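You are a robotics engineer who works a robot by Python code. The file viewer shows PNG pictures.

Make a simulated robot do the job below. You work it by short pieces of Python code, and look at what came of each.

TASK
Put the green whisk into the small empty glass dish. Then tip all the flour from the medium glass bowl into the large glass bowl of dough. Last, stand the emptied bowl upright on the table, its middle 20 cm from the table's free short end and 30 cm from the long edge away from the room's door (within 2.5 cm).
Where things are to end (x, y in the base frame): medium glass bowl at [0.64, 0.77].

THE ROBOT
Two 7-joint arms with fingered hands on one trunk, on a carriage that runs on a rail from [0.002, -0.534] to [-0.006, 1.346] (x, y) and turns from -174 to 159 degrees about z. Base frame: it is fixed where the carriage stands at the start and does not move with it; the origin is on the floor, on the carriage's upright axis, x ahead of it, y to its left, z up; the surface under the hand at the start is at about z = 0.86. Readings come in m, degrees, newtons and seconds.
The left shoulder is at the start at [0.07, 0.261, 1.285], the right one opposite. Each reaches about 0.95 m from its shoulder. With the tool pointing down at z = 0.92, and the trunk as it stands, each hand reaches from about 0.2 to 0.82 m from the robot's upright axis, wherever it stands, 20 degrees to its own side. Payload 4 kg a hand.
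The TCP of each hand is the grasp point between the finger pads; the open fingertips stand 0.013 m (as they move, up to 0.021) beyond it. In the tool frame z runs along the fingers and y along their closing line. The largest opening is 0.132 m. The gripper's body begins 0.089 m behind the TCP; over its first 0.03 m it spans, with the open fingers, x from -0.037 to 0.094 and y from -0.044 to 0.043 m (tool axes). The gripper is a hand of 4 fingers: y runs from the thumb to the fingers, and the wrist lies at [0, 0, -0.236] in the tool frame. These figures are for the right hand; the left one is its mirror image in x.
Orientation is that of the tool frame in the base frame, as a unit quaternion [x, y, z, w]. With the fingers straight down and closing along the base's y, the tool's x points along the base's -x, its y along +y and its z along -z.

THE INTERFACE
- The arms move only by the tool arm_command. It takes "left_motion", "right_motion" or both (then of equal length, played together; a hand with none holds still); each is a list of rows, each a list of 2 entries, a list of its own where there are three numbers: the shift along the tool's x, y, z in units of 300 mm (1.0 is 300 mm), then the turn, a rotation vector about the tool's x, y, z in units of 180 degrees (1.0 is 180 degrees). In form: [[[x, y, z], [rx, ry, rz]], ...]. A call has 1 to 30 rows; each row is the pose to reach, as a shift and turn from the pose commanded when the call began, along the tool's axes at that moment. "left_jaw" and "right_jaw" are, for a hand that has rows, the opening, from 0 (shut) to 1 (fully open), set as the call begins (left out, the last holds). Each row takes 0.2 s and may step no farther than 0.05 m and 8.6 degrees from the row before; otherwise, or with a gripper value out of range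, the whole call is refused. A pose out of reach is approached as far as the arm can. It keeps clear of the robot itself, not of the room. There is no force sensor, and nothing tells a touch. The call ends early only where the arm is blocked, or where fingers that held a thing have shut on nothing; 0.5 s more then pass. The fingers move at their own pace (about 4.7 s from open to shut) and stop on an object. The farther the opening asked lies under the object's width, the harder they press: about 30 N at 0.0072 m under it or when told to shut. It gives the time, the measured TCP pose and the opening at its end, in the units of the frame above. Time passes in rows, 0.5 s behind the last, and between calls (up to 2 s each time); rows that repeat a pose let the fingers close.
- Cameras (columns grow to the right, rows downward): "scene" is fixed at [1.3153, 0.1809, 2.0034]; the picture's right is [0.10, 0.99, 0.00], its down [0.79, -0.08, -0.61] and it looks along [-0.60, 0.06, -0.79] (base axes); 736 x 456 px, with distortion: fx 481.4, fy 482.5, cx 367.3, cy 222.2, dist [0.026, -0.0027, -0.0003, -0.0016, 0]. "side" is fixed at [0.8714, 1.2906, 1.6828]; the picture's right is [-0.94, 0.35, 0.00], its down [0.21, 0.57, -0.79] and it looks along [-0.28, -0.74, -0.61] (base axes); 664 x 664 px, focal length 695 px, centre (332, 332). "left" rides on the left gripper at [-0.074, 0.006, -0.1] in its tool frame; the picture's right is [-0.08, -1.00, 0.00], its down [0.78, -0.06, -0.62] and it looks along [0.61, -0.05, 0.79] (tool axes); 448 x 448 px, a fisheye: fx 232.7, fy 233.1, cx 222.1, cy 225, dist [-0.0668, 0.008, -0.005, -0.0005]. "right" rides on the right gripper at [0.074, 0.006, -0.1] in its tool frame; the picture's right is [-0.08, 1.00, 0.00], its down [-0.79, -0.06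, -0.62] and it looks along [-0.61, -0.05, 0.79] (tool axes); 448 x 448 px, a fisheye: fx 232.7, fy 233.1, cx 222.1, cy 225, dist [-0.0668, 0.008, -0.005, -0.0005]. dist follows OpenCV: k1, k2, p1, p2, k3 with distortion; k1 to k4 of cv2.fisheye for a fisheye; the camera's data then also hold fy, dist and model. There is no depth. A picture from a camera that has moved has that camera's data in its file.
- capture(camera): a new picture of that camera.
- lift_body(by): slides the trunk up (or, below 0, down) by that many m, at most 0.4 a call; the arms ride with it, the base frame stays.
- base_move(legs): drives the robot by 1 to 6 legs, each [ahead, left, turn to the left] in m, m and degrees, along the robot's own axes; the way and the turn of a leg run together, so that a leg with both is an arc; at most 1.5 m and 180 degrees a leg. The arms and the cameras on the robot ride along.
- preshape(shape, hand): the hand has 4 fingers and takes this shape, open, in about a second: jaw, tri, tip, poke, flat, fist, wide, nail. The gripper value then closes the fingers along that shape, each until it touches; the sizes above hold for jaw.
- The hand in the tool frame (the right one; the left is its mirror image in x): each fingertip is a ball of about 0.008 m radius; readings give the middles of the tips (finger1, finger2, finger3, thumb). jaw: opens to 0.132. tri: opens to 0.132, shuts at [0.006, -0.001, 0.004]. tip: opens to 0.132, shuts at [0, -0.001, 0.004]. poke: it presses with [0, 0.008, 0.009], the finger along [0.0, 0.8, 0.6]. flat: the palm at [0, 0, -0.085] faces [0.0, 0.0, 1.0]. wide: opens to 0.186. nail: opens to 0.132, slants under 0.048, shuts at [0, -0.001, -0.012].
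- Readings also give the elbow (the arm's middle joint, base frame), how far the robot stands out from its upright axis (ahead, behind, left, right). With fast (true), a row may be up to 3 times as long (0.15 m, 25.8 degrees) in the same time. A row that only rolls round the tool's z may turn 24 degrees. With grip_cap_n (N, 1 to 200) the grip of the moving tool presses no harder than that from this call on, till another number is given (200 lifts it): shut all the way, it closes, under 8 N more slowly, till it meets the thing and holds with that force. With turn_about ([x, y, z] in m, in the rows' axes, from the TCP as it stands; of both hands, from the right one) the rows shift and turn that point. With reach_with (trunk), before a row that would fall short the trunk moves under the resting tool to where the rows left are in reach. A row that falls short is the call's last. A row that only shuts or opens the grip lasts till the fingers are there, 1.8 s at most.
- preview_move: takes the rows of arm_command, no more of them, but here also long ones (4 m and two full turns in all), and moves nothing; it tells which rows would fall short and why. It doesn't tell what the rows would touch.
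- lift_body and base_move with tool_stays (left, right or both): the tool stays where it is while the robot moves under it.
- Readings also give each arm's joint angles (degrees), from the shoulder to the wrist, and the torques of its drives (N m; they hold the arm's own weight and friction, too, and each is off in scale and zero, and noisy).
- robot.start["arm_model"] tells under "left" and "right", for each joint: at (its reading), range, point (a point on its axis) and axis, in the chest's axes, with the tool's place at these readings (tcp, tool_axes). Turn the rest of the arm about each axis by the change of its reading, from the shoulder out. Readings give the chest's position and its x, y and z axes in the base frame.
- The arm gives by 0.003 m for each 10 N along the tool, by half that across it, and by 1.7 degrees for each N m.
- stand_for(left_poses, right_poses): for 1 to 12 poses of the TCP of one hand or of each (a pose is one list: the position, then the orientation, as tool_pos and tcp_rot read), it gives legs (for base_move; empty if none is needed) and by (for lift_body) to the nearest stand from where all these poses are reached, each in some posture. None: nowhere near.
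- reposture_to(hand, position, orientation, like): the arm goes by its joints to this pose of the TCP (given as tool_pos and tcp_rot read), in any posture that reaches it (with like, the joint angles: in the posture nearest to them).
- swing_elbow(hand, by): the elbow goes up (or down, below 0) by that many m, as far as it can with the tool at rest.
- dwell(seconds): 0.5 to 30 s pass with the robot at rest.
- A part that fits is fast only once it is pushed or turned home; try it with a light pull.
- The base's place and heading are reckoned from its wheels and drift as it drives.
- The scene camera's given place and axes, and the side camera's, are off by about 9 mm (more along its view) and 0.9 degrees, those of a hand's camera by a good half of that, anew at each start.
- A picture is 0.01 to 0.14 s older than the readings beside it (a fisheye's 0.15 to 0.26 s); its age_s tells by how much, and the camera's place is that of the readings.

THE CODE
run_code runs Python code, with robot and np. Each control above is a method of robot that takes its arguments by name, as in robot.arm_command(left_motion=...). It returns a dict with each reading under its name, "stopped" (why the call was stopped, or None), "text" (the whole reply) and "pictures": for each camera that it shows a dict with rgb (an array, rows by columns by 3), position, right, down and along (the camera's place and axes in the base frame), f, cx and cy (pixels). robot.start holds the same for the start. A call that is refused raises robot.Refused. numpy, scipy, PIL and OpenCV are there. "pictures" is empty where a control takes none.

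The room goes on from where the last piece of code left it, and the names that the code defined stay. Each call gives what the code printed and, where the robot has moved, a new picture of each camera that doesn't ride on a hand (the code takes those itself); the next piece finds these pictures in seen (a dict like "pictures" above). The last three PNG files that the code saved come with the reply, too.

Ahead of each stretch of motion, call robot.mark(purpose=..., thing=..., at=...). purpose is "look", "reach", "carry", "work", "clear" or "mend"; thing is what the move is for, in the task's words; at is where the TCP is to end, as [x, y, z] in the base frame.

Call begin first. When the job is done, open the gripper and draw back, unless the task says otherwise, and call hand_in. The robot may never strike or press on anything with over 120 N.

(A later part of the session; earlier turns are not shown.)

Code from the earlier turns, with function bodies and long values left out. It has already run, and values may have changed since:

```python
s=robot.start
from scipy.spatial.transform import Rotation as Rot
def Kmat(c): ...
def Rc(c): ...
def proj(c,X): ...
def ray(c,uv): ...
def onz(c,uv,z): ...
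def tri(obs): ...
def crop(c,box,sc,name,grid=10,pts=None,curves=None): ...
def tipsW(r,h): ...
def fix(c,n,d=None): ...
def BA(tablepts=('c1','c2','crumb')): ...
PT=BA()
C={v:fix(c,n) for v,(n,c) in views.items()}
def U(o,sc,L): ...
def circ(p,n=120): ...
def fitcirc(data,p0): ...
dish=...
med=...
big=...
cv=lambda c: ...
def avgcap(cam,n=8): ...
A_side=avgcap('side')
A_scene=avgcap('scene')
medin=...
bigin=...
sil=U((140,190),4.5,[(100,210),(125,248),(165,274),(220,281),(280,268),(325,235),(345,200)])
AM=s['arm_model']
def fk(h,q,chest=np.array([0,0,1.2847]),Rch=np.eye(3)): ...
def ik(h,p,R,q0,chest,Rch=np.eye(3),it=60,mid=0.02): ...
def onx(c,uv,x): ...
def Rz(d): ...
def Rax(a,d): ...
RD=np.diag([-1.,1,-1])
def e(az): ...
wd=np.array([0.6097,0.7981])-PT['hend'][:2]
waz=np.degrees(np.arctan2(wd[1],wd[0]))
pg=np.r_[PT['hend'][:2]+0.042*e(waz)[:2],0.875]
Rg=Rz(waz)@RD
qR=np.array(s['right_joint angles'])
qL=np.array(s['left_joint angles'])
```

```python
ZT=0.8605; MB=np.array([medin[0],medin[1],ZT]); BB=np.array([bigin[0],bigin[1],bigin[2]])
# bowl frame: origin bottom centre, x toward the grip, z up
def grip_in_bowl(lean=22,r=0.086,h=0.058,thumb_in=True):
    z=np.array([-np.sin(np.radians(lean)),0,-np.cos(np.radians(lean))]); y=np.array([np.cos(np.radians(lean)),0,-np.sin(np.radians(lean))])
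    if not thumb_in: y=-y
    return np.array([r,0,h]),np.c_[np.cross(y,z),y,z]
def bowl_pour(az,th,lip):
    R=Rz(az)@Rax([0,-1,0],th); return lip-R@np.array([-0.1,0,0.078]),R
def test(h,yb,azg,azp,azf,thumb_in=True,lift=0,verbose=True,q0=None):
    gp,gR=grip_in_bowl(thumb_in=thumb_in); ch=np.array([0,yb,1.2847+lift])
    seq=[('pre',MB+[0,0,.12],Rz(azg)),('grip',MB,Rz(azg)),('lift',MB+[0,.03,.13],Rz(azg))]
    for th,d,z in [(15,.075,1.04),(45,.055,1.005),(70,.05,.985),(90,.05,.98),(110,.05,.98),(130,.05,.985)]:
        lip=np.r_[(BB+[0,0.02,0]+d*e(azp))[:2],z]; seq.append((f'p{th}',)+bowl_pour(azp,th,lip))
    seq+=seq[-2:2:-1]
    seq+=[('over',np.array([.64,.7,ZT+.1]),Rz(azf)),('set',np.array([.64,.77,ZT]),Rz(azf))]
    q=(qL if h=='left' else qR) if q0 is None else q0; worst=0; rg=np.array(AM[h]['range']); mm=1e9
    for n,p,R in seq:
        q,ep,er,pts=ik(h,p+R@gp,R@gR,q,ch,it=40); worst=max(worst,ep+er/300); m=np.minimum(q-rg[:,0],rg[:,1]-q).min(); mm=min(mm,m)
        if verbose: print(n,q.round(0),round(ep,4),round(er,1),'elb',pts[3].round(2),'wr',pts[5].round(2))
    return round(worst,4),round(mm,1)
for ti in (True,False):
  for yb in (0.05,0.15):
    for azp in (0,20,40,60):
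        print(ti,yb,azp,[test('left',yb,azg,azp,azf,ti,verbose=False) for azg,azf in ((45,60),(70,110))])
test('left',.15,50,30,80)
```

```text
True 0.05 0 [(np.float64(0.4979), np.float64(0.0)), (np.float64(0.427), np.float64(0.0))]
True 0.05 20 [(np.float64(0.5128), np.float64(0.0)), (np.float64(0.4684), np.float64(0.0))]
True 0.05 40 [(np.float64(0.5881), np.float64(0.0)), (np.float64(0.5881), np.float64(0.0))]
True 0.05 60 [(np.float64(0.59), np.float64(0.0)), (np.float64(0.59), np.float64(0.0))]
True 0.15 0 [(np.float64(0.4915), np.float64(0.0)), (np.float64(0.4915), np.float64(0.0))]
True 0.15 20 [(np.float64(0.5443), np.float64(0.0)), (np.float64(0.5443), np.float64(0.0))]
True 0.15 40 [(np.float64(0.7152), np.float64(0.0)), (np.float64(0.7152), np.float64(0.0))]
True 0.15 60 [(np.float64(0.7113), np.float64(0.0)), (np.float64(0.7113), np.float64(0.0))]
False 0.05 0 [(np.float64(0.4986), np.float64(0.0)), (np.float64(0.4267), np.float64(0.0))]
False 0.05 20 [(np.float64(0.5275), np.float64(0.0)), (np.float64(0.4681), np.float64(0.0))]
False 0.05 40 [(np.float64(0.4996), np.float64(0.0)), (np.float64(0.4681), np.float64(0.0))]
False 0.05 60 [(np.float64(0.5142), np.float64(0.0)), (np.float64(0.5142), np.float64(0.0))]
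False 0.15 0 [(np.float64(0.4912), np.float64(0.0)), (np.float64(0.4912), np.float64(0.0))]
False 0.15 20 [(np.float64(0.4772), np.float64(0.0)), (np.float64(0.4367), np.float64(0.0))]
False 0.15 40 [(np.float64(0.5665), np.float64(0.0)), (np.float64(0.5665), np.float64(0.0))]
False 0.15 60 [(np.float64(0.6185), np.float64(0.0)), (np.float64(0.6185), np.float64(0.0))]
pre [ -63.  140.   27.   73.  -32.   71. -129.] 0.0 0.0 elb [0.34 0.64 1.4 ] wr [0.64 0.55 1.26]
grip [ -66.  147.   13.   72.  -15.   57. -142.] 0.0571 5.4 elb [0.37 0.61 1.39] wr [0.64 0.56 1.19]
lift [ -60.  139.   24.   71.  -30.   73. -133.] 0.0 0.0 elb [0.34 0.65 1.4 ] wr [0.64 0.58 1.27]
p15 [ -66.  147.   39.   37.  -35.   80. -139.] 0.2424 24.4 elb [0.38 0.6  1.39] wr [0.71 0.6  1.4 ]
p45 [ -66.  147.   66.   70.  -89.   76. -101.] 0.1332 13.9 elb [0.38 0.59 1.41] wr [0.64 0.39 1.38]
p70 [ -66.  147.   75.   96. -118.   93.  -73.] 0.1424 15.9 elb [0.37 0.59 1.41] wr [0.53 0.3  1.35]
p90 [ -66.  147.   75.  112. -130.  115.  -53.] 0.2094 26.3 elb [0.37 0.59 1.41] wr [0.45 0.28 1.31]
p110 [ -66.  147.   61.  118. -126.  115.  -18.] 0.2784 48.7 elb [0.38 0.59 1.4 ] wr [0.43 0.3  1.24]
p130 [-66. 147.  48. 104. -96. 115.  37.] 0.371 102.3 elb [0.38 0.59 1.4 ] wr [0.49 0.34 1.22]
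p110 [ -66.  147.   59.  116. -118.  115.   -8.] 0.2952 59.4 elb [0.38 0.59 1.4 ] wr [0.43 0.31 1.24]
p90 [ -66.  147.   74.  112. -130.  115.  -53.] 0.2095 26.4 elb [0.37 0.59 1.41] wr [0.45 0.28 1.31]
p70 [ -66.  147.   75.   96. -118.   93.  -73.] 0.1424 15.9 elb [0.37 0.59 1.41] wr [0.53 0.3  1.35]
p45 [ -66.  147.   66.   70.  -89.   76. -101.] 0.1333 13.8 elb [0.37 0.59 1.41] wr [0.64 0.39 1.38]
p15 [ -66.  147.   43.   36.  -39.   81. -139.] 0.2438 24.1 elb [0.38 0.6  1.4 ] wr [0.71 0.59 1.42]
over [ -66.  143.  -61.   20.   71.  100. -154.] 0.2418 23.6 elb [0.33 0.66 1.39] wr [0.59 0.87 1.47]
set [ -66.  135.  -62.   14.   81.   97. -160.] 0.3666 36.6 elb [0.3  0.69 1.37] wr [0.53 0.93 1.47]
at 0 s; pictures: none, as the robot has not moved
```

```python
for h in ('left','right'):
    print(h,fk(h,[90,10,-90,90,90,-90,0])[0],fk(h,[90,10,-90,90,90,-90,0])[1][:,1],fk(h,[90,10,-90,90,90,-90,0])[2][3])
qn=np.array([90,10,-90,90,90,-90,0.])
for h,ybs in (('left',(0.1,0.2,0.3)),('right',(0.45,0.6,0.7))):
 for ti in (True,):
  for yb in ybs:
    for azp in (0,20,40,60):
        print(h,ti,yb,azp,[tuple(map(float,test(h,yb,azg,azp,azf,ti,verbose=False,q0=qn))) for azg,azf in ((45,60),(70,130))])
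test('left',.2,50,30,110,q0=qn)
test('right',.6,50,40,150,q0=qn)
```

```text
left [ 0.5943 -0.0138  1.0484] [ 0.1738 -0.9848 -0.0001] [0.4424 0.2948 1.2846]
right [0.5945 0.0138 1.0484] [0.1738 0.9848 0.0001] [ 0.4424 -0.2949  1.2847]
left True 0.1 0 [(0.1602, 7.3), (1.1988, 0.0)]
left True 0.1 20 [(1.5889, 0.0), (1.563, 0.0)]
left True 0.1 40 [(0.1584, 0.0), (0.1468, 0.0)]
left True 0.1 60 [(0.1751, 0.0), (0.1751, 0.0)]
left True 0.2 0 [(0.0988, 8.2), (1.1792, 0.0)]
left True 0.2 20 [(0.3251, 0.0), (1.7433, 0.0)]
left True 0.2 40 [(0.2247, 0.0), (0.2247, 0.0)]
left True 0.2 60 [(0.2956, 0.0), (0.2956, 0.0)]
left True 0.3 0 [(0.1257, 2.4), (1.4247, 0.0)]
left True 0.3 20 [(0.8785, 0.0), (1.4005, 0.0)]
left True 0.3 40 [(0.3368, 0.0), (0.3368, 0.0)]
left True 0.3 60 [(0.41, 0.0), (0.41, 0.0)]
right True 0.45 0 [(0.4633, 0.0), (1.391, 0.0)]
right True 0.45 20 [(1.2536, 0.0), (0.5179, 0.0)]
right True 0.45 40 [(1.1863, 0.0), (0.6647, 0.0)]
right True 0.45 60 [(0.4866, 0.0), (0.5179, 0.0)]
right True 0.6 0 [(1.4634, 0.0), (0.4378, 0.0)]
right True 0.6 20 [(1.3895, 0.0), (0.2449, 0.0)]
right True 0.6 40 [(0.3338, 0.0), (0.245, 0.0)]
right True 0.6 60 [(0.3369, 0.0), (0.245, 0.0)]
right True 0.7 0 [(1.4982, 0.0), (1.5401, 0.0)]
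right True 0.7 20 [(1.3849, 0.0), (1.2152, 0.0)]
right True 0.7 40 [(0.2444, 0.0), (0.0, 3.6)]
right True 0.7 60 [(0.2154, 0.0), (0.1104, 0.0)]
pre [ 89.  49. -89.  94. 111. -89.  95.] 0.0 0.0 elb [0.34 0.72 1.28] wr [0.64 0.55 1.26]
grip [ 76.  47. -88.  90. 102. -81.  90.] 0.0 0.0 elb [0.34 0.71 1.22] wr [0.64 0.55 1.14]
lift [ 88.  52. -87.  93. 111. -92.  92.] 0.0 0.0 elb [0.33 0.73 1.28] wr [0.64 0.58 1.27]
p15 [ 91.  -1. -83.  27.  90. -97.  59.] 0.0125 0.7 elb [0.44 0.42 1.29] wr [0.78 0.35 1.3 ]
p45 [ 98.  16. -97.  86.  76. -90. 100.] 0.0 0.0 elb [0.43 0.53 1.33] wr [0.64 0.26 1.34]
p70 [ 106.   12. -110.  107.   61.  -98.  125.] 0.0 0.0 elb [0.43 0.51 1.38] wr [0.51 0.18 1.31]
p90 [ 112.   -0. -121.  115.   57. -108.  144.] 0.0 0.0 elb [0.42 0.43 1.41] wr [0.41 0.13 1.25]
p110 [ 119.  -21. -133.  117.   67. -115.  164.] 0.0002 0.1 elb [0.38 0.31 1.43] wr [0.34 0.09 1.17]
p130 [ 114.  -23. -142.  113.   78. -115.  172.] 0.1173 22.7 elb [0.39 0.3  1.4 ] wr [0.38 0.11 1.11]
p110 [ 119.  -21. -133.  117.   67. -115.  164.] 0.0002 0.1 elb [0.38 0.31 1.43] wr [0.34 0.09 1.17]
p90 [ 114.   -1. -123.  116.   59. -106.  145.] 0.0 0.0 elb [0.42 0.43 1.42] wr [0.41 0.13 1.25]
p70 [ 108.   11. -112.  107.   63.  -95.  126.] 0.0 0.0 elb [0.43 0.5  1.39] wr [0.51 0.18 1.31]
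p45 [ 102.   16. -102.   86.   79.  -86.  101.] 0.0 0.0 elb [0.43 0.53 1.35] wr [0.64 0.26 1.34]
p15 [ 91.  -6. -84.  17.  90. -97.  54.] 0.012 0.7 elb [0.44 0.39 1.3 ] wr [0.78 0.35 1.3 ]
over [ 100.  -23.  -85.    2.   88. -105.  -21.] 0.5594 155.7 elb [0.4  0.29 1.34] wr [0.73 0.23 1.4 ]
set [  91.  -23.  -81.    2.   91. -103.  -33.] 0.6545 166.7 elb [0.4  0.29 1.29] wr [0.74 0.23 1.28]
pre [  99.   13. -105.   86.  107.  -98.   20.] 0.0 0.0 elb [0.44 0.28 1.33] wr [0.64 0.55 1.26]
grip [  86.   11. -107.   81.   96.  -93.   19.] 0.0 0.0 elb [0.44 0.29 1.25] wr [0.64 0.55 1.14]
lift [ 100.    9. -105.   82.  109.  -99.   20.] 0.0 0.0 elb [0.44 0.31 1.34] wr [0.64 0.58 1.27]
p15 [ 95.  14. -98.  49.  97. -95.  -5.] 0.0 0.0 elb [0.44 0.28 1.31] wr [0.76 0.39 1.3 ]
p45 [ 93.  48. -87.  98.  89. -73.  10.] 0.0 0.0 elb [0.34 0.08 1.3 ] wr [0.63 0.27 1.34]
p70 [ 82.  71. -77. 119.  82. -48.  10.] 0.0 0.0 elb [ 0.22 -0.    1.27] wr [0.51 0.17 1.31]
p90 [ 69.  88. -75. 128.  86. -18.   0.] 0.0 0.0 elb [ 0.11 -0.03  1.28] wr [0.43 0.11 1.25]
p110 [ 139.  105. -140.  123.  149.  -19.  -69.] 0.0 0.0 elb [ 0.04 -0.03  1.21] wr [0.37 0.05 1.17]
p130 [ 159.  140. -144.  117.  143.  -44.  -77.] 0.0 0.0 elb [-0.    0.08  1.02] wr [0.33 0.02 1.07]
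p110 [ 144.  108. -143.  124.  140.  -19.  -61.] 0.0 0.0 elb [ 0.03 -0.02  1.19] wr [0.37 0.05 1.17]
p90 [  96.   88. -102.  128.   86.  -17.    0.] 0.0 0.0 elb [ 0.12 -0.03  1.28] wr [0.43 0.11 1.25]
p70 [ 91.  72. -89. 119.  84. -45.  11.] 0.0 0.0 elb [ 0.22 -0.    1.29] wr [0.51 0.17 1.31]
p45 [ 93.  48. -87.  98.  89. -73.  10.] 0.0 0.0 elb [0.34 0.08 1.3 ] wr [0.63 0.27 1.34]
p15 [ 94.  14. -95.  49.  95. -96.  -5.] 0.0 0.0 elb [0.44 0.28 1.31] wr [0.76 0.39 1.3 ]
over [  93.  -13. -104.   83.   77.  -89.  -53.] 0.0 0.0 elb [0.43 0.45 1.3 ] wr [0.49 0.79 1.24]
set [  73.  -23. -102.   56.   60.  -89.  -62.] 0.0544 4.2 elb [0.39 0.51 1.18] wr [0.52 0.82 1.13]
at 0 s; pictures: none, as the robot has not moved
```

```python
def test2(h,yb,azg,az1,az2,azf,q0,lift=0,verbose=True,lean=22):
    gp,gR=grip_in_bowl(lean); ch=np.array([0,yb,1.2847+lift])
    seq=[('pre',MB+[0,0,.12],Rz(azg)),('grip',MB,Rz(azg)),('lift',MB+[0,.03,.13],Rz(azg))]
    for th,d,z,f in [(10,.09,1.055,None),(20,.075,1.035,0),(35,.06,1.015,.4),(50,.055,1.0,.8),(70,.05,.985,1),(90,.05,.98,1),(110,.05,.98,1),(125,.05,.985,1),(140,.05,.99,1)]:
        azp=(azg+az1)/2 if f is None else az1+(az2-az1)*f
        lip=np.r_[(BB+[0,0.025,0]+d*e(azp))[:2],z]; seq.append((f'p{th}',)+bowl_pour(azp,th,lip))
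    seq+=seq[-2:2:-2]
    for f in (0,.33,.66,1): seq.append(('c',np.array([.56+.08*f,.45+.32*f,ZT+.12]),Rz(azg+(azf-azg)*f)))
    seq+=[('set',np.array([.64,.77,ZT]),Rz(azf))]
    q=q0; worst=0; rg=np.array(AM[h]['range']); mm=1e9
    for n,p,R in seq:
        q,ep,er,pts=ik(h,p+R@gp,R@gR,q,ch,it=25); worst=max(worst,ep+er/300); m=np.minimum(q-rg[:,0],rg[:,1]-q).min(); mm=min(mm,m)
        if verbose: print(n,q.round(0),round(ep,4),round(er,1),'elb',pts[3].round(2),'wr',pts[5].round(2))
    return round(float(worst),3),round(float(mm))
qnL=np.array([89,49,-89,94,-69,89,-85.])
for yb in (0.15,0.2,0.25):
    for az2 in (-10,0,10,20):
        print('left',yb,az2,[test2('left',yb,60,40,az2,110,qnL,lift=l,verbose=False) for l in (0,-.08,0.08)])
for yb in (0.45,0.55,0.62):
    for az2 in (10,20,30,40):
        print('right',yb,az2,[test2('right',yb,50,40,az2,190,qn,lift=l,verbose=False) for l in (0,-.08,0.08)])
test2('left',.2,60,40,0,110,qnL)
test2('right',.6,50,40,25,190,qn)
```

```text
left 0.15 -10 [(0.286, 0), (0.238, 0), (0.366, 0)]
left 0.15 0 [(0.287, 0), (0.224, 0), (0.368, 0)]
left 0.15 10 [(0.256, 0), (0.203, 0), (0.362, 0)]
left 0.15 20 [(0.262, 0), (0.199, 0), (0.393, 0)]
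left 0.2 -10 [(0.25, 0), (0.2, 0), (0.263, 0)]
left 0.2 0 [(0.265, 0), (0.203, 0), (0.249, 0)]
left 0.2 10 [(0.277, 0), (0.205, 0), (0.262, 0)]
left 0.2 20 [(0.284, 0), (0.217, 0), (0.275, 0)]
left 0.25 -10 [(0.217, 0), (0.165, 0), (0.235, 0)]
left 0.25 0 [(0.25, 0), (0.191, 0), (0.234, 0)]
left 0.25 10 [(0.277, 0), (0.214, 0), (0.269, 0)]
left 0.25 20 [(0.298, 0), (0.24, 0), (0.295, 0)]
right 0.45 10 [(1.475, 0), (1.406, 0), (1.544, 0)]
right 0.45 20 [(1.467, 0), (1.343, 0), (1.535, 0)]
right 0.45 30 [(1.436, 0), (1.323, 0), (1.523, 0)]
right 0.45 40 [(1.423, 0), (1.351, 0), (1.459, 0)]
right 0.55 10 [(1.706, 0), (1.317, 0), (1.609, 0)]
right 0.55 20 [(1.591, 0), (1.433, 0), (1.43, 0)]
right 0.55 30 [(1.7, 0), (1.444, 0), (1.224, 0)]
right 0.55 40 [(1.791, 0), (1.466, 0), (1.232, 0)]
right 0.62 10 [(0.0, 11), (0.0, 8), (0.0, 9)]
right 0.62 20 [(0.5, 0), (0.118, 0), (0.02, 0)]
right 0.62 30 [(0.486, 0), (0.0, 5), (0.0, 7)]
right 0.62 40 [(0.0, 0), (0.0, 5), (0.526, 0)]
pre [ 85.  52. -91.  77. -70.  87. -97.] 0.0 0.0 elb [0.32 0.74 1.26] wr [0.61 0.57 1.26]
grip [  74.   50.  -91.   72.  -74.   78. -103.] 0.0 0.0 elb [0.32 0.72 1.21] wr [0.61 0.57 1.14]
lift [  86.   54.  -90.   75.  -70.   90. -100.] 0.0 0.0 elb [0.31 0.75 1.27] wr [0.61 0.6  1.27]
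p10 [  91.   18.  -94.   29.  -76.   95. -119.] 0.0 0.0 elb [0.43 0.55 1.29] wr [0.75 0.46 1.3 ]
p20 [  94.   12.  -96.   29.  -82.   92. -123.] 0.0 0.0 elb [0.44 0.51 1.31] wr [0.75 0.38 1.32]
p35 [  98.    8.  -98.   42.  -90.   84. -123.] 0.0 0.0 elb [0.44 0.48 1.33] wr [0.7  0.28 1.34]
p50 [ 103.    9. -100.   61. -100.   75. -118.] 0.0 0.0 elb [0.43 0.49 1.36] wr [0.62 0.22 1.34]
p70 [ 110.   13. -105.   91. -119.   71.  -94.] 0.0 0.0 elb [0.42 0.52 1.4 ] wr [0.5  0.21 1.31]
p90 [ 116.    8. -112.  112. -139.   85.  -65.] 0.0 0.0 elb [0.41 0.49 1.44] wr [0.39 0.21 1.25]
p110 [ 121.  -11. -125.  122. -146.  106.  -38.] 0.0 0.0 elb [0.39 0.37 1.45] wr [0.31 0.21 1.17]
p125 [ 118.  -23. -136.  120. -142.  115.  -19.] 0.0399 8.2 elb [0.38 0.3  1.42] wr [0.29 0.22 1.11]
p140 [ 104.  -23. -147.  113. -133.  115.   -1.] 0.1524 33.7 elb [0.4  0.3  1.34] wr [0.29 0.24 1.03]
p125 [ 118.  -23. -136.  120. -142.  115.  -19.] 0.0399 8.2 elb [0.38 0.3  1.42] wr [0.29 0.22 1.11]
p90 [ 125.    2. -121.  111. -133.   77.  -56.] 0.0 0.0 elb [0.38 0.45 1.49] wr [0.39 0.21 1.25]
p50 [ 108.    8. -110.   61.  -91.   70. -117.] 0.0 0.0 elb [0.43 0.48 1.39] wr [0.62 0.22 1.34]
p20 [  95.   12. -103.   30.  -76.   90. -123.] 0.0 0.0 elb [0.44 0.51 1.31] wr [0.75 0.38 1.32]
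c [  88.   49.  -96.   65.  -67.   88. -105.] 0.0 0.0 elb [0.34 0.72 1.27] wr [0.65 0.6  1.26]
c [  87.   57.  -94.   58.  -67.   89. -104.] 0.0 0.0 elb [0.3  0.76 1.27] wr [0.63 0.73 1.26]
c [  85.   61.  -92.   45.  -66.   89. -104.] 0.0 0.0 elb [0.28 0.77 1.27] wr [0.6  0.84 1.26]
c [  84.   57.  -91.   19.  -65.   92. -108.] 0.0 0.0 elb [0.3  0.75 1.26] wr [0.58 0.93 1.26]
set [  70.   47. -102.    3.  -44.   86. -120.] 0.0032 0.5 elb [0.33 0.71 1.19] wr [0.58 0.93 1.14]
pre [  97.   14. -103.   86.  105. -100.   20.] 0.0 0.0 elb [0.44 0.28 1.32] wr [0.64 0.55 1.26]
grip [  86.   11. -107.   81.   96.  -93.   19.] 0.0 0.0 elb [0.44 0.29 1.25] wr [0.64 0.55 1.14]
lift [  99.    9. -104.   82.  108. -100.   21.] 0.0 0.0 elb [0.44 0.31 1.33] wr [0.64 0.58 1.27]
p10 [  94.    4. -100.   38.   97.  -99.  -13.] 0.0 0.0 elb [0.44 0.34 1.31] wr [0.77 0.44 1.3 ]
p20 [ 96.  20. -96.  60.  97. -91.  -1.] 0.0 0.0 elb [0.43 0.24 1.32] wr [0.75 0.38 1.32]
p35 [ 96.  37. -91.  82.  92. -80.  11.] 0.0 0.0 elb [0.38 0.14 1.32] wr [0.68 0.3  1.34]
p50 [ 93.  52. -87. 100.  82. -69.  22.] 0.0 0.0 elb [0.32 0.06 1.3 ] wr [0.61 0.24 1.34]
p70 [ 83.  71. -82. 121.  65. -50.  33.] 0.0 0.0 elb [ 0.22 -0.    1.27] wr [0.5  0.19 1.31]
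p90 [ 66.  87. -81. 129.  26. -21.  59.] 0.0 0.0 elb [ 0.12 -0.03  1.27] wr [0.41 0.14 1.25]
p110 [  72.   97.  -92.  117. -108.  -16.  172.] 0.0004 18.2 elb [ 0.06 -0.03  1.29] wr [0.33 0.11 1.17]
p125 [  50.   96.  -86.  114. -107.  -48.  172.] 0.0001 12.0 elb [ 0.06 -0.03  1.29] wr [0.3  0.09 1.1 ]
p140 [  41.   90.  -89.  106. -109.  -74.  172.] 0.0001 9.3 elb [ 0.09 -0.03  1.26] wr [0.28 0.09 1.01]
p125 [  34.   97.  -72.  114. -105.  -50.  172.] 0.0001 11.2 elb [ 0.07 -0.03  1.3 ] wr [0.3  0.09 1.1 ]
p90 [ 43.  85. -45. 112. -96.  22. 172.] 0.0001 10.1 elb [ 0.13 -0.03  1.26] wr [0.41 0.14 1.25]
p50 [  70.   44.  -46.   77. -110.   86.  172.] 0.0 2.8 elb [0.34 0.1  1.21] wr [0.61 0.24 1.34]
p20 [  88.   16.  -70.   32. -109.  100.  154.] 0.0 0.0 elb [0.44 0.26 1.28] wr [0.75 0.38 1.32]
c [ 88.   4. -91.  45. -94. 110. 170.] 0.0 0.0 elb [0.44 0.34 1.27] wr [0.67 0.58 1.26]
c [  94.   -9. -101.   52.  -92.  101.  143.] 0.0 0.0 elb [0.43 0.43 1.3 ] wr [0.57 0.73 1.26]
c [  98.  -12. -103.   66.  -97.   90.  115.] 0.0 0.0 elb [0.43 0.45 1.33] wr [0.47 0.77 1.26]
c [  97.   -7. -100.   73. -102.   75.   73.] 0.0 0.0 elb [0.43 0.42 1.32] wr [0.47 0.74 1.26]
set [  84.   -9. -104.   69. -112.   69.   75.] 0.0 0.0 elb [0.43 0.43 1.24] wr [0.47 0.74 1.14]
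at 0 s; pictures: none, as the robot has not moved
```

```python
from scipy.interpolate import CubicSpline, PchipInterpolator
from scipy.spatial.transform import Slerp, RotationSpline
ST={'r':s}
def pose(h,r=None):
    r=r or ST['r']; return np.array(r[h+'_tool_pos'],float),Rot.from_quat(r[h+'_tcp_rot']).as_matrix()
def show(r,hs=('left','right')):
    print('t',r['time_s'],'stopped',r['stopped'],'base',r['robot x, y, heading'],'chest',r['chest position'])
    for h in hs:
        print(h,r[h+'_tool_pos'],r[h+'_tcp_rot'],'w',r[h+'_grip_width'],'\n  q',r[h+'_joint angles'],'tau',r[h+'_joint torques'],'elb',r[h+'_elbow'],'\n  tips',r[h+'_fingertips'])
def to_rows(h,poses,ref=None):
    p0,R0=ref or pose(h)
    return [[list(map(float,R0.T@(p-p0)/0.3)),list(map(float,Rot.from_matrix(R0.T@R).as_rotvec()/np.pi))] for p,R in poses]
def path(way,n=None,vmax=0.042,wmax=7.0,ramp=0.25):
    P=np.array([w[0] for w in way]); Rs=Rot.from_matrix([w[1] for w in way])
    d=np.maximum(np.linalg.norm(np.diff(P,axis=0),axis=1)/vmax,np.degrees((Rs[1:]*Rs[:-1].inv()).magnitude())/wmax)+1e-6
    u=np.r_[0,np.cumsum(d)]
    fp=PchipInterpolator(u,P) if len(way)>2 else (lambda t:P[0]+np.outer(t/u[-1],P[1]-P[0]))
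    fr=Slerp(u,Rs)
    uu=np.linspace(0,u[-1],400); pp=fp(uu); rr=fr(uu)
    dd=np.r_[0,np.cumsum(np.maximum(np.linalg.norm(np.diff(pp,axis=0),axis=1)/vmax,np.degrees((rr[1:]*rr[:-1].inv()).magnitude())/wmax)+1e-9)]
    n=n or max(2,int(np.ceil(dd[-1]/(1-ramp))))
    t=np.linspace(0,1,1001); v=np.sin(np.clip(np.minimum(t,1-t)/ramp,0,1)*np.pi/2)**2; sN=np.cumsum(v); sN/=sN[-1]
    uk=np.clip(np.interp(np.interp(np.arange(1,n+1)/n,t,sN)*dd[-1],dd,uu),0,u[-1])
    return list(zip(fp(uk),fr(uk).as_matrix()))
def go(h,poses,jaw=None,**kw):
    a={h+'_motion':to_rows(h,poses)}
    if jaw is not None: a[h+'_jaw']=float(jaw)
    r=robot.arm_command(**a,**kw); ST['r']=r; show(r,(h,)); return r
def prev(h,poses):
    r=robot.preview_move(**{h+'_motion':to_rows(h,poses)}); print(r['text']); return r
robot.mark(purpose='reach',thing='green whisk',at=[float(x) for x in pg])
r=robot.base_move(legs=[[0,0.68,0]]); ST['r']=r; show(r); print(list(r['pictures']))
pre=(pg+[0,0,0.085],Rg)
pp=path([pose('right'),(pg+[0.015,-0.012,0.19],Rz(waz*0.9)@RD),pre]); print(len(pp))
prev('right',pp+[(pg,Rg)])
```

```text
t 4.0 stopped None base [-0.0025, 0.6905, 0.7] chest [-0.0029, 0.6884, 1.2848]
left [0.3047, 1.1708, 1.3299] [-0.006, 1.0, 0.001, -0.001] w 0.132 
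  q [26.8, 124.0, -7.3, 106.6, -53.8, 101.3, -80.1] tau [3.3, 13.07, 5.58, -3.73, 0.69, -0.06, 0.15] elb [-0.0053, 1.264, 1.4848] 
  tips [[-0.0227, 0.0741, 0.0053], [0.0, 0.0736, 0.0055], [0.0229, 0.0741, 0.0048], [0.0, -0.0762, 0.0046]]
right [0.568, 0.7674, 1.3317] [-0.006, 1.0, 0.0, 0.0] w 0.1318 
  q [110.2, -5.7, -68.8, 64.5, 101.4, -115.2, -13.5] tau [21.39, 6.35, 7.63, -2.63, -0.27, -0.06, -0.22] elb [0.411, 0.5027, 1.4206] 
  tips [[0.0229, 0.0733, 0.0043], [0.0003, 0.0742, 0.0051], [-0.0232, 0.0739, 0.0054], [0.0007, -0.0751, 0.0035]]
[]
13
every row is in reach
right fingertips at the last pose, as now bent (base frame): [[0.448, 0.925, 0.871], [0.47, 0.919, 0.871], [0.492, 0.912, 0.871], [0.427, 0.776, 0.872]]
at 4 s; pictures: scene, side
```

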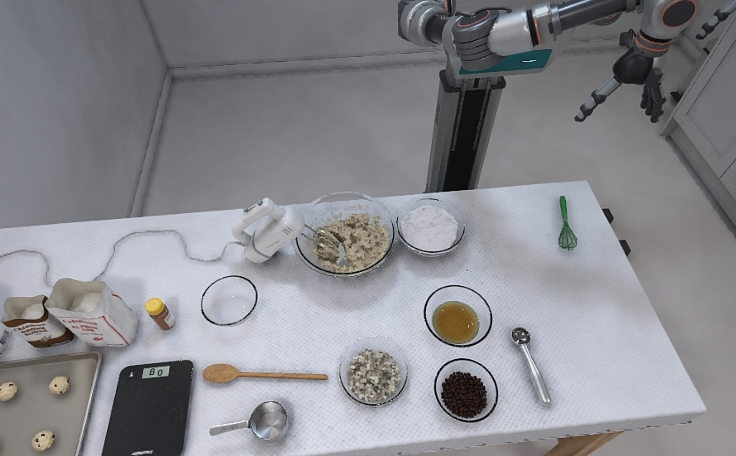

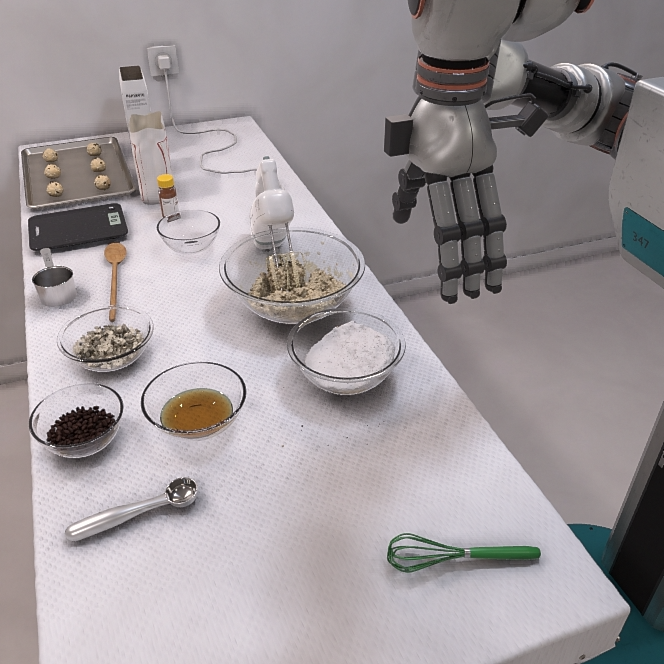

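```python
r1=ST['r']; S1=dict(seen); R1=robot.capture(camera='right')['pictures']['right']
T1=tipsW(r1,'right'); print(proj(C['side'],T1).round(1),proj(C['scene'],T1).round(1))
r=go('right',pp,jaw=0.05/0.132)
r2=r; R2=avgcap('right',4); S2={'side':avgcap('side',4),'scene':avgcap('scene',4)}
T2=tipsW(r,'right'); W=np.array([PT['hend'],PT['ferr'],[0.6097,0.7981,0.8834]])
c=fix(R2,'right')
crop(R2,(0,0,448,448),2.5,'a.png',pts=np.vstack([proj(c,W),proj(c,T2)]))
crop(S2['side'],(370,330,620,620),4,'b.png',pts=proj(C['side'],T2))
crop(S2['scene'],(510,90,640,260),7,'c.png',pts=proj(C['scene'],T2))
```

```text
[[493.7 284.2]
 [472.6 290.3]
 [449.7 295.6]
 [402.6 215.7]] [[643.4 104.7]
 [648.5 111.8]
 [653.6 119.2]
 [579.9 117. ]]
t 7.0 stopped None base [-0.0025, 0.691, 0.7] chest [-0.0025, 0.6906, 1.2809]
right [0.4482, 0.8478, 0.9599] [0.142, 0.99, -0.001, -0.001] w 0.0506 
  q [89.8, -7.4, -103.3, 95.9, 88.7, -77.0, 30.4] tau [20.72, 2.73, 11.13, -2.36, -0.55, -0.14, -0.29] elb [0.436, 0.5139, 1.271] 
  tips [[0.0223, 0.0329, 0.0058], [-0.0001, 0.0334, 0.0053], [-0.0227, 0.0333, 0.0049], [-0.0007, -0.0347, 0.0032]]
at 7 s; pictures: scene, side, a.png, b.png, c.png
```

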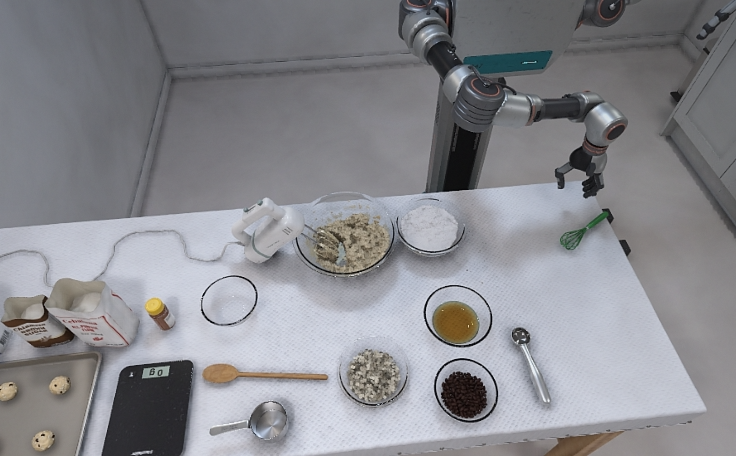

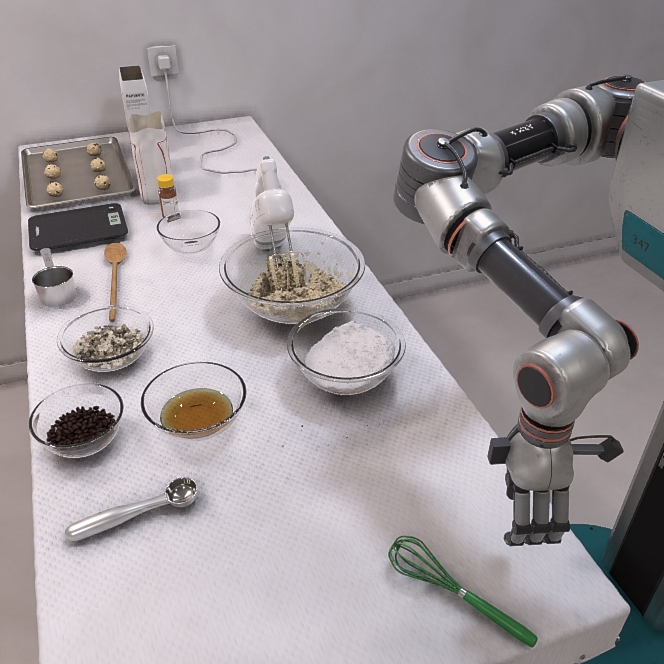

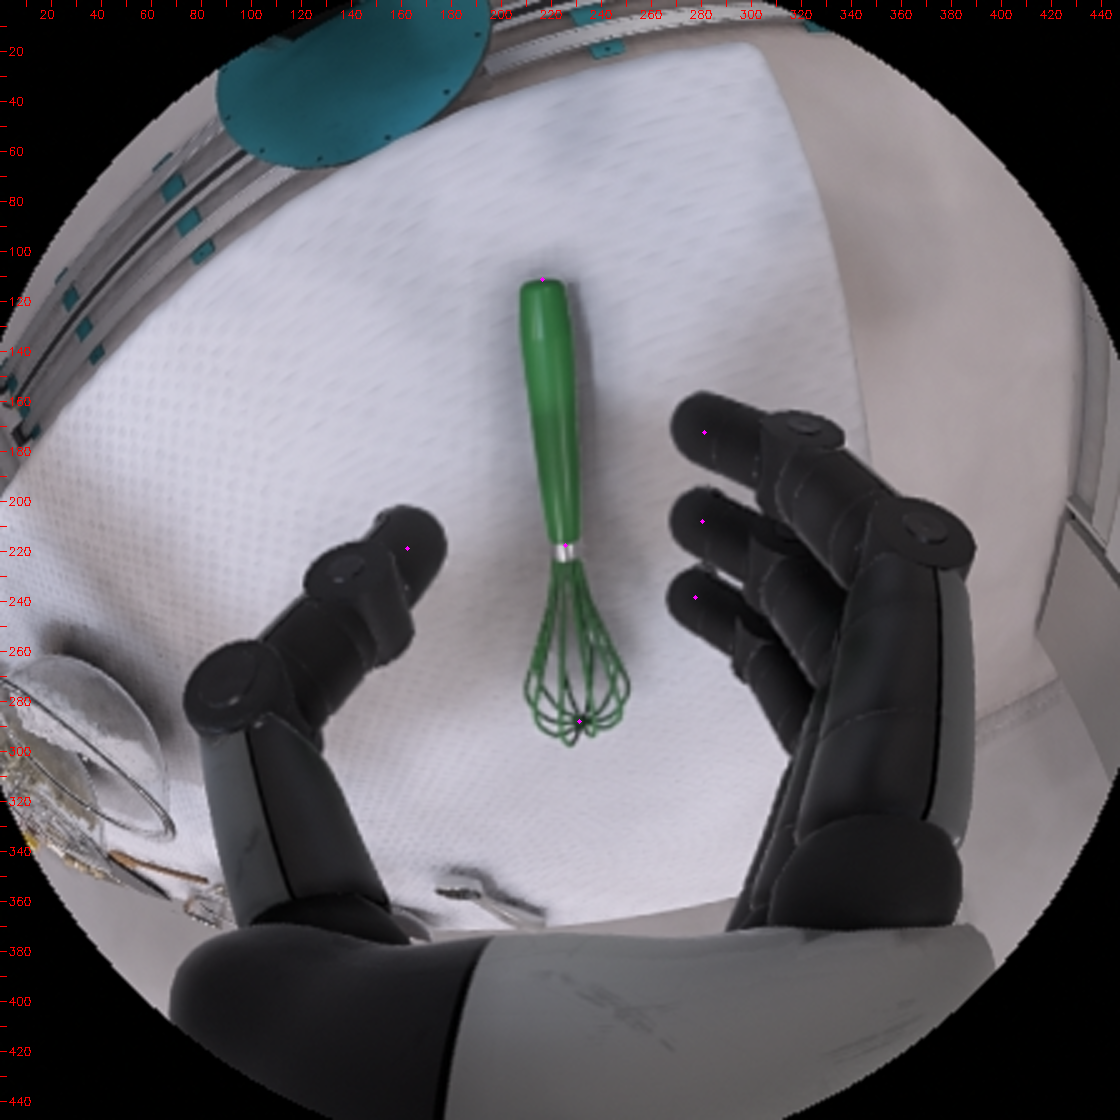

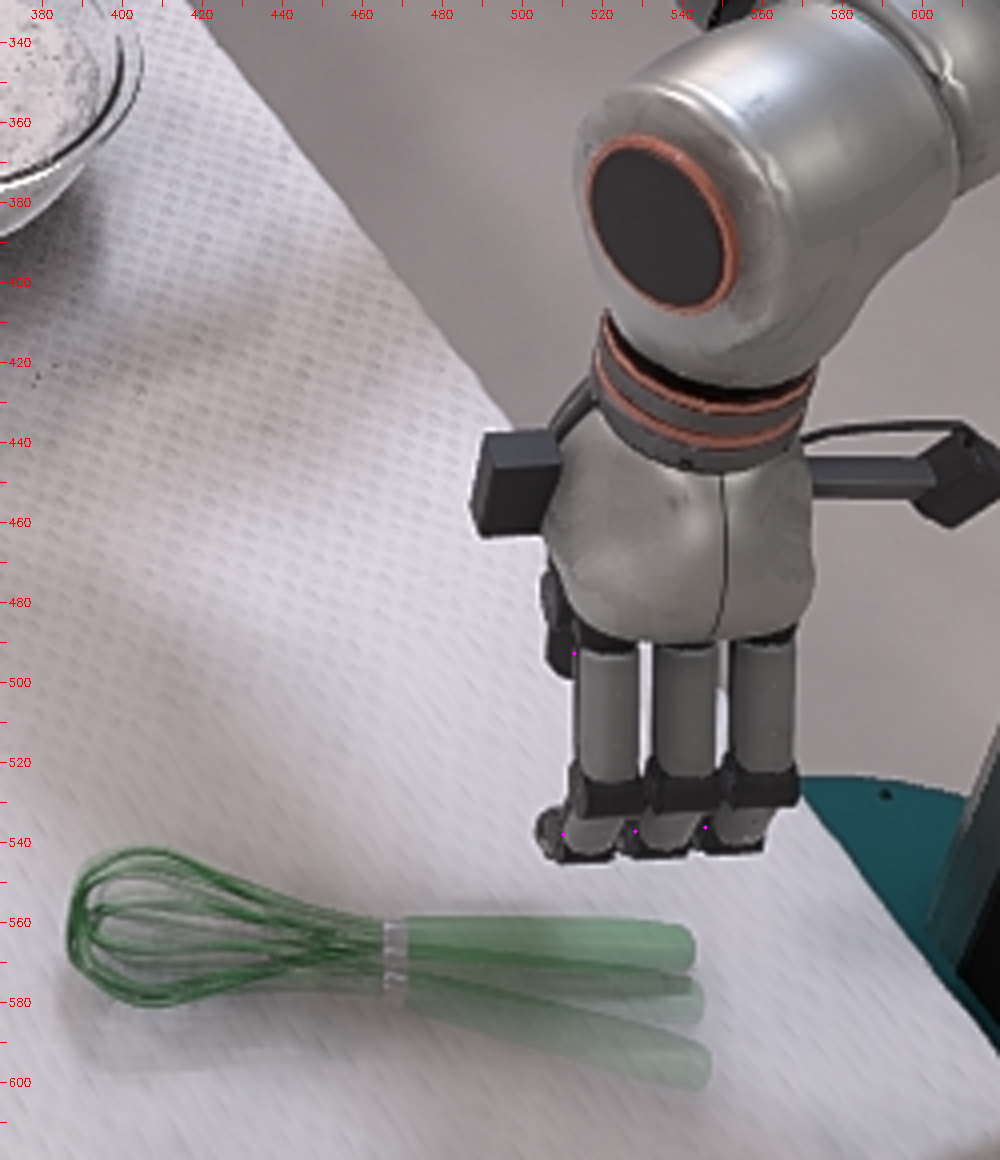

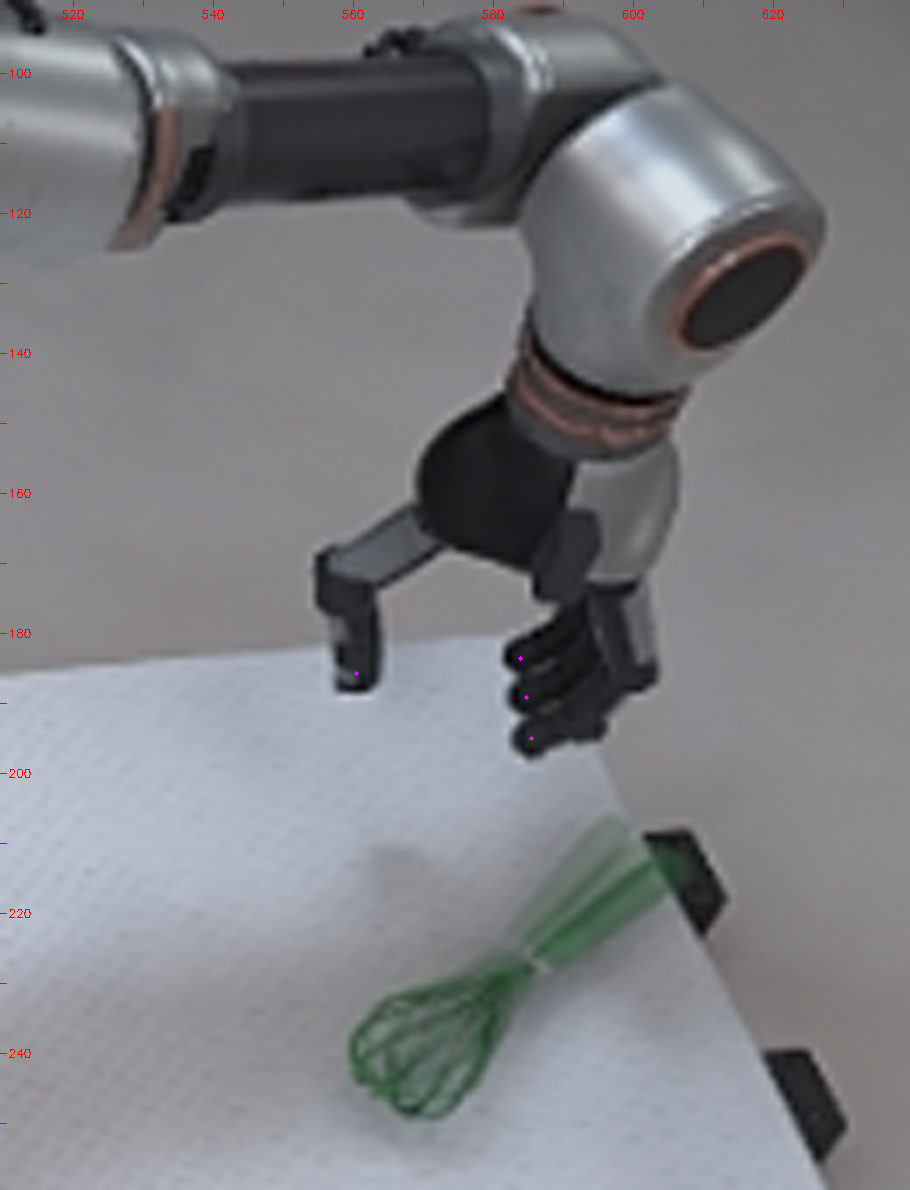

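```python
def green(c):
    a=c['rgb'].astype(int); m=(a[...,1]-a[...,0]>25)&(a[...,1]-a[...,2]>18); ys,xs=np.nonzero(m); return len(xs),round(xs.mean(),2),round(ys.mean(),2)
for i in range(3):
    rr=robot.capture(camera='side'); print(rr.get('time_s'),green(rr['pictures']['side']))
print(rr['text'][:300])
R3=avgcap('right',2); S3={'side':avgcap('side',2),'scene':avgcap('scene',2)}
crop(R3,(150,0,448,330),3.5,'a.png')
crop(S3['side'],(370,500,640,664),5,'b.png')
crop(S3['scene'],(540,170,640,260),10,'c.png',grid=5)
```

```text
None (1630, np.float64(471.13), np.float64(605.32))
None (1642, np.float64(470.72), np.float64(605.1))
None (1641, np.float64(470.55), np.float64(605.04))
taken
at 7 s; pictures: a.png, b.png, c.png
```

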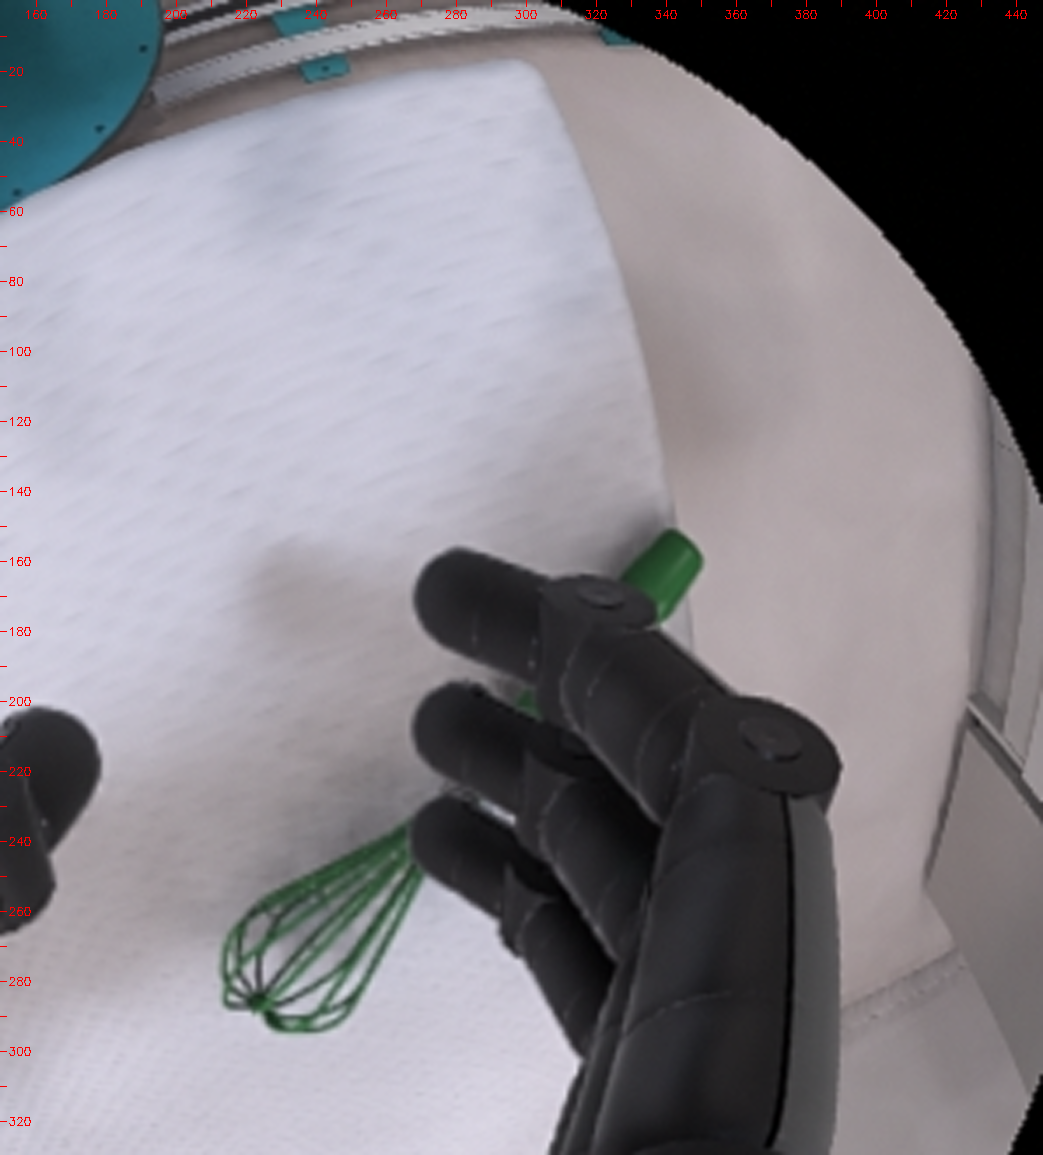

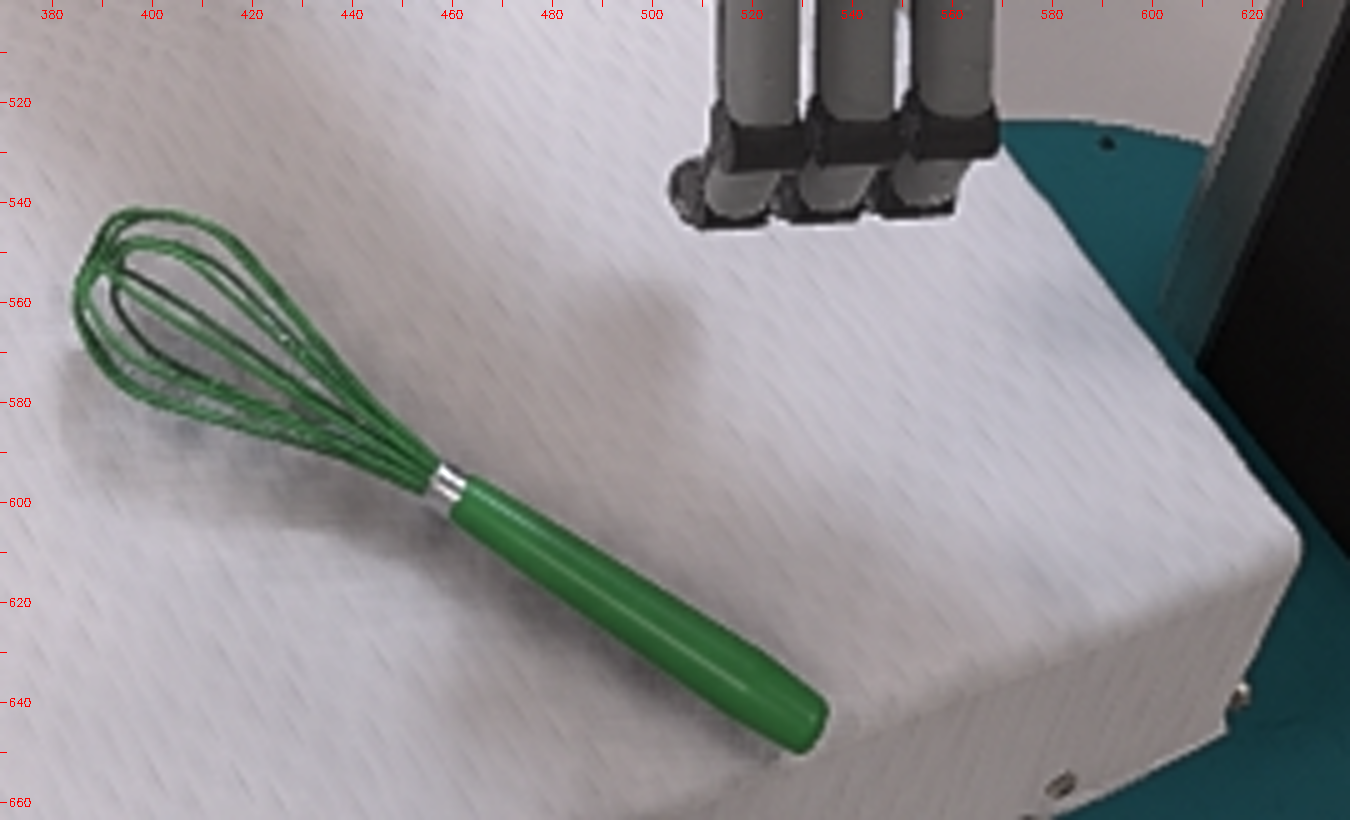

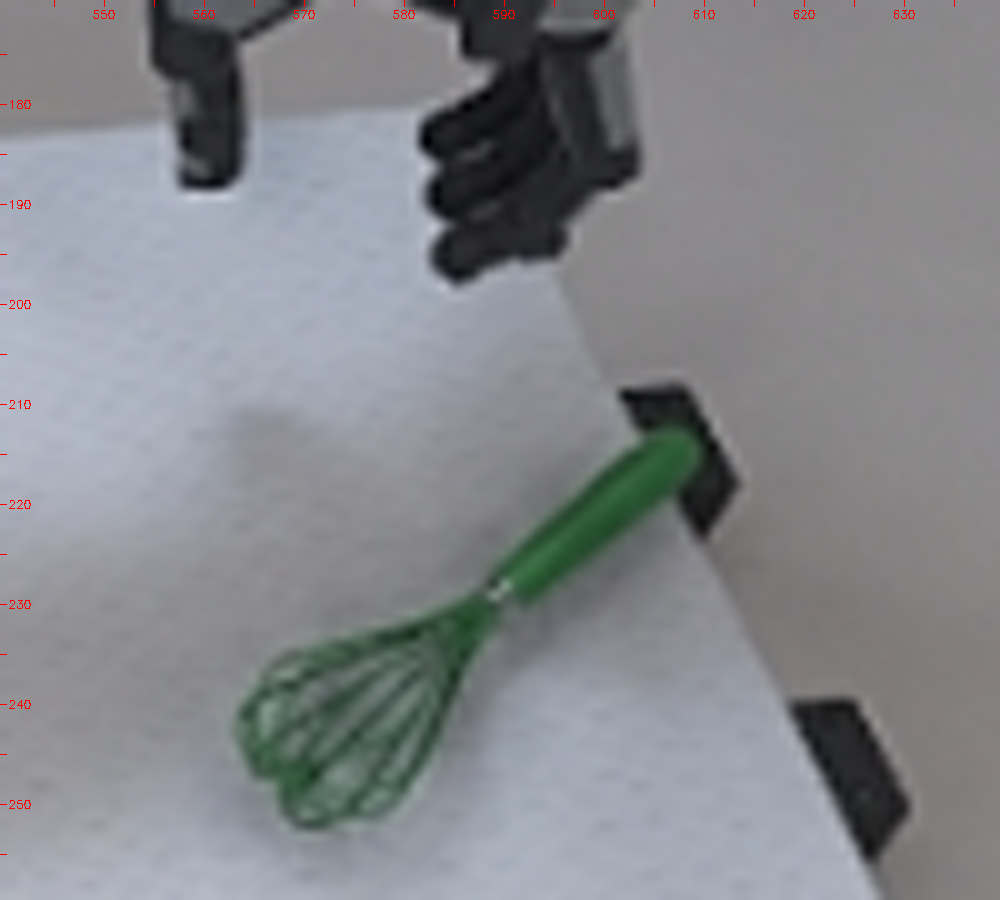

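```python
cR=fix(R3,'right')
u1=lambda o,sc,p:U(o,sc,[p])[0]
hend,e1=tri([(C['side'],u1((370,500),5,(817,732))),(C['scene'],u1((540,170),10,(693,437))),(cR,u1((150,0),3.5,(690,542)))])
ferr,e2=tri([(C['side'],u1((370,500),5,(447,484))),(C['scene'],u1((540,170),10,(500,592)))])
wtip,e3=tri([(C['side'],u1((370,500),5,(97,260))),(C['scene'],u1((540,170),10,(278,785))),(cR,u1((150,0),3.5,(256,1003)))])
print(hend,e1,ferr,e2,wtip,e3,np.linalg.norm(wtip-hend))
print('hand cam only',onz(cR,u1((150,0),3.5,(690,542)),0.8685),onz(cR,u1((150,0),3.5,(256,1003)),0.888))
print(green(robot.capture(camera='side')['pictures']['side']))
def in_tool(c,r,h,uv,x):
    p,R=pose(h,r); o=R.T@(c['position']-p); v=ray(c,uv)@R; t=(x-o[0])/v[:,0]; return o+v*t[:,None]
print('f1 joints',in_tool(cR,r2,'right',U((0,0),2.5,[(806,424),(927,527)]),0.033))
print('thumb joints',in_tool(cR,r2,'right',U((0,0),2.5,[(345,567),(232,680)]),0.012))
print('open f1',in_tool(C['R0'],s,'right',U((40,130),3.5,[(1142,160),(1205,298)]),0.033))
print('open thumb',in_tool(C['R0'],s,'right',U((40,130),3.5,[(185,355),(178,505)]),0.012))
waz=np.degrees(np.arctan2(*(wtip-hend)[[1,0]])); print(waz)
pg=np.r_[hend[:2]+0.043*e(waz)[:2],0.8752]; Rg=Rz(waz)@RD; print(pg)
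pp=path([pose('right'),(pg+[-0.005,-0.015,0.07],Rz(waz+4)@RD),(pg+[0,0,0.04],Rg)],vmax=0.03,wmax=6); print(len(pp))
prev('right',pp+[(pg,Rg)])
print(ik('right',pg,Rg,r2['right_joint angles'],np.array(r2['chest position']),Rz(0.7))[:3])
```

```text
[0.487  0.9688 0.8663] [array([2.8, 1. ]), array([-1.7,  0.6]), array([2.7, 3. ])] [0.5482 0.8852 0.8835] [array([ 0.4, -0.4]), array([0.1, 0.3])] [0.6047 0.7939 0.8835] [array([ 0.1, -0.6]), array([-1.8, -0.2]), array([4.2, 0.7])] 0.2115718399373714
hand cam only [[0.4817 0.965  0.8685]] [[0.5959 0.7915 0.888 ]]
(1640, np.float64(470.68), np.float64(605.13))
f1 joints [[ 0.033   0.0474 -0.0138]
 [ 0.033   0.0549 -0.0463]]
thumb joints [[ 0.012  -0.0395 -0.0194]
 [ 0.012  -0.0535 -0.0487]]
open f1 [[ 0.033   0.0661 -0.0216]
 [ 0.033   0.0568 -0.0507]]
open thumb [[ 0.012  -0.0672 -0.0215]
 [ 0.012  -0.0544 -0.0504]]
-56.06130923921919
[0.511  0.9332 0.8752]
10
right hand would fall short: row 9, 10, 11 (row 9: joint 2 at its end (1 is at the shoulder); short by 0.005 m and 0.0 degrees; the last pose is in reach with the trunk moved by -0.1 m; with reach_with the robot looks for a place from which the rows are in reach)
right fingertips at the last pose, as now bent (base frame): [[0.527, 0.971, 0.872], [0.539, 0.952, 0.872], [0.552, 0.932, 0.872], [0.483, 0.914, 0.873]]
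(array([ 69.7856, -23.    , -95.5409,  53.2498,  73.3008, -81.9912,  47.7766]), np.float64(0.03534924456394136), np.float64(2.707937603116347))
at 7 s; pictures: scene, side
```

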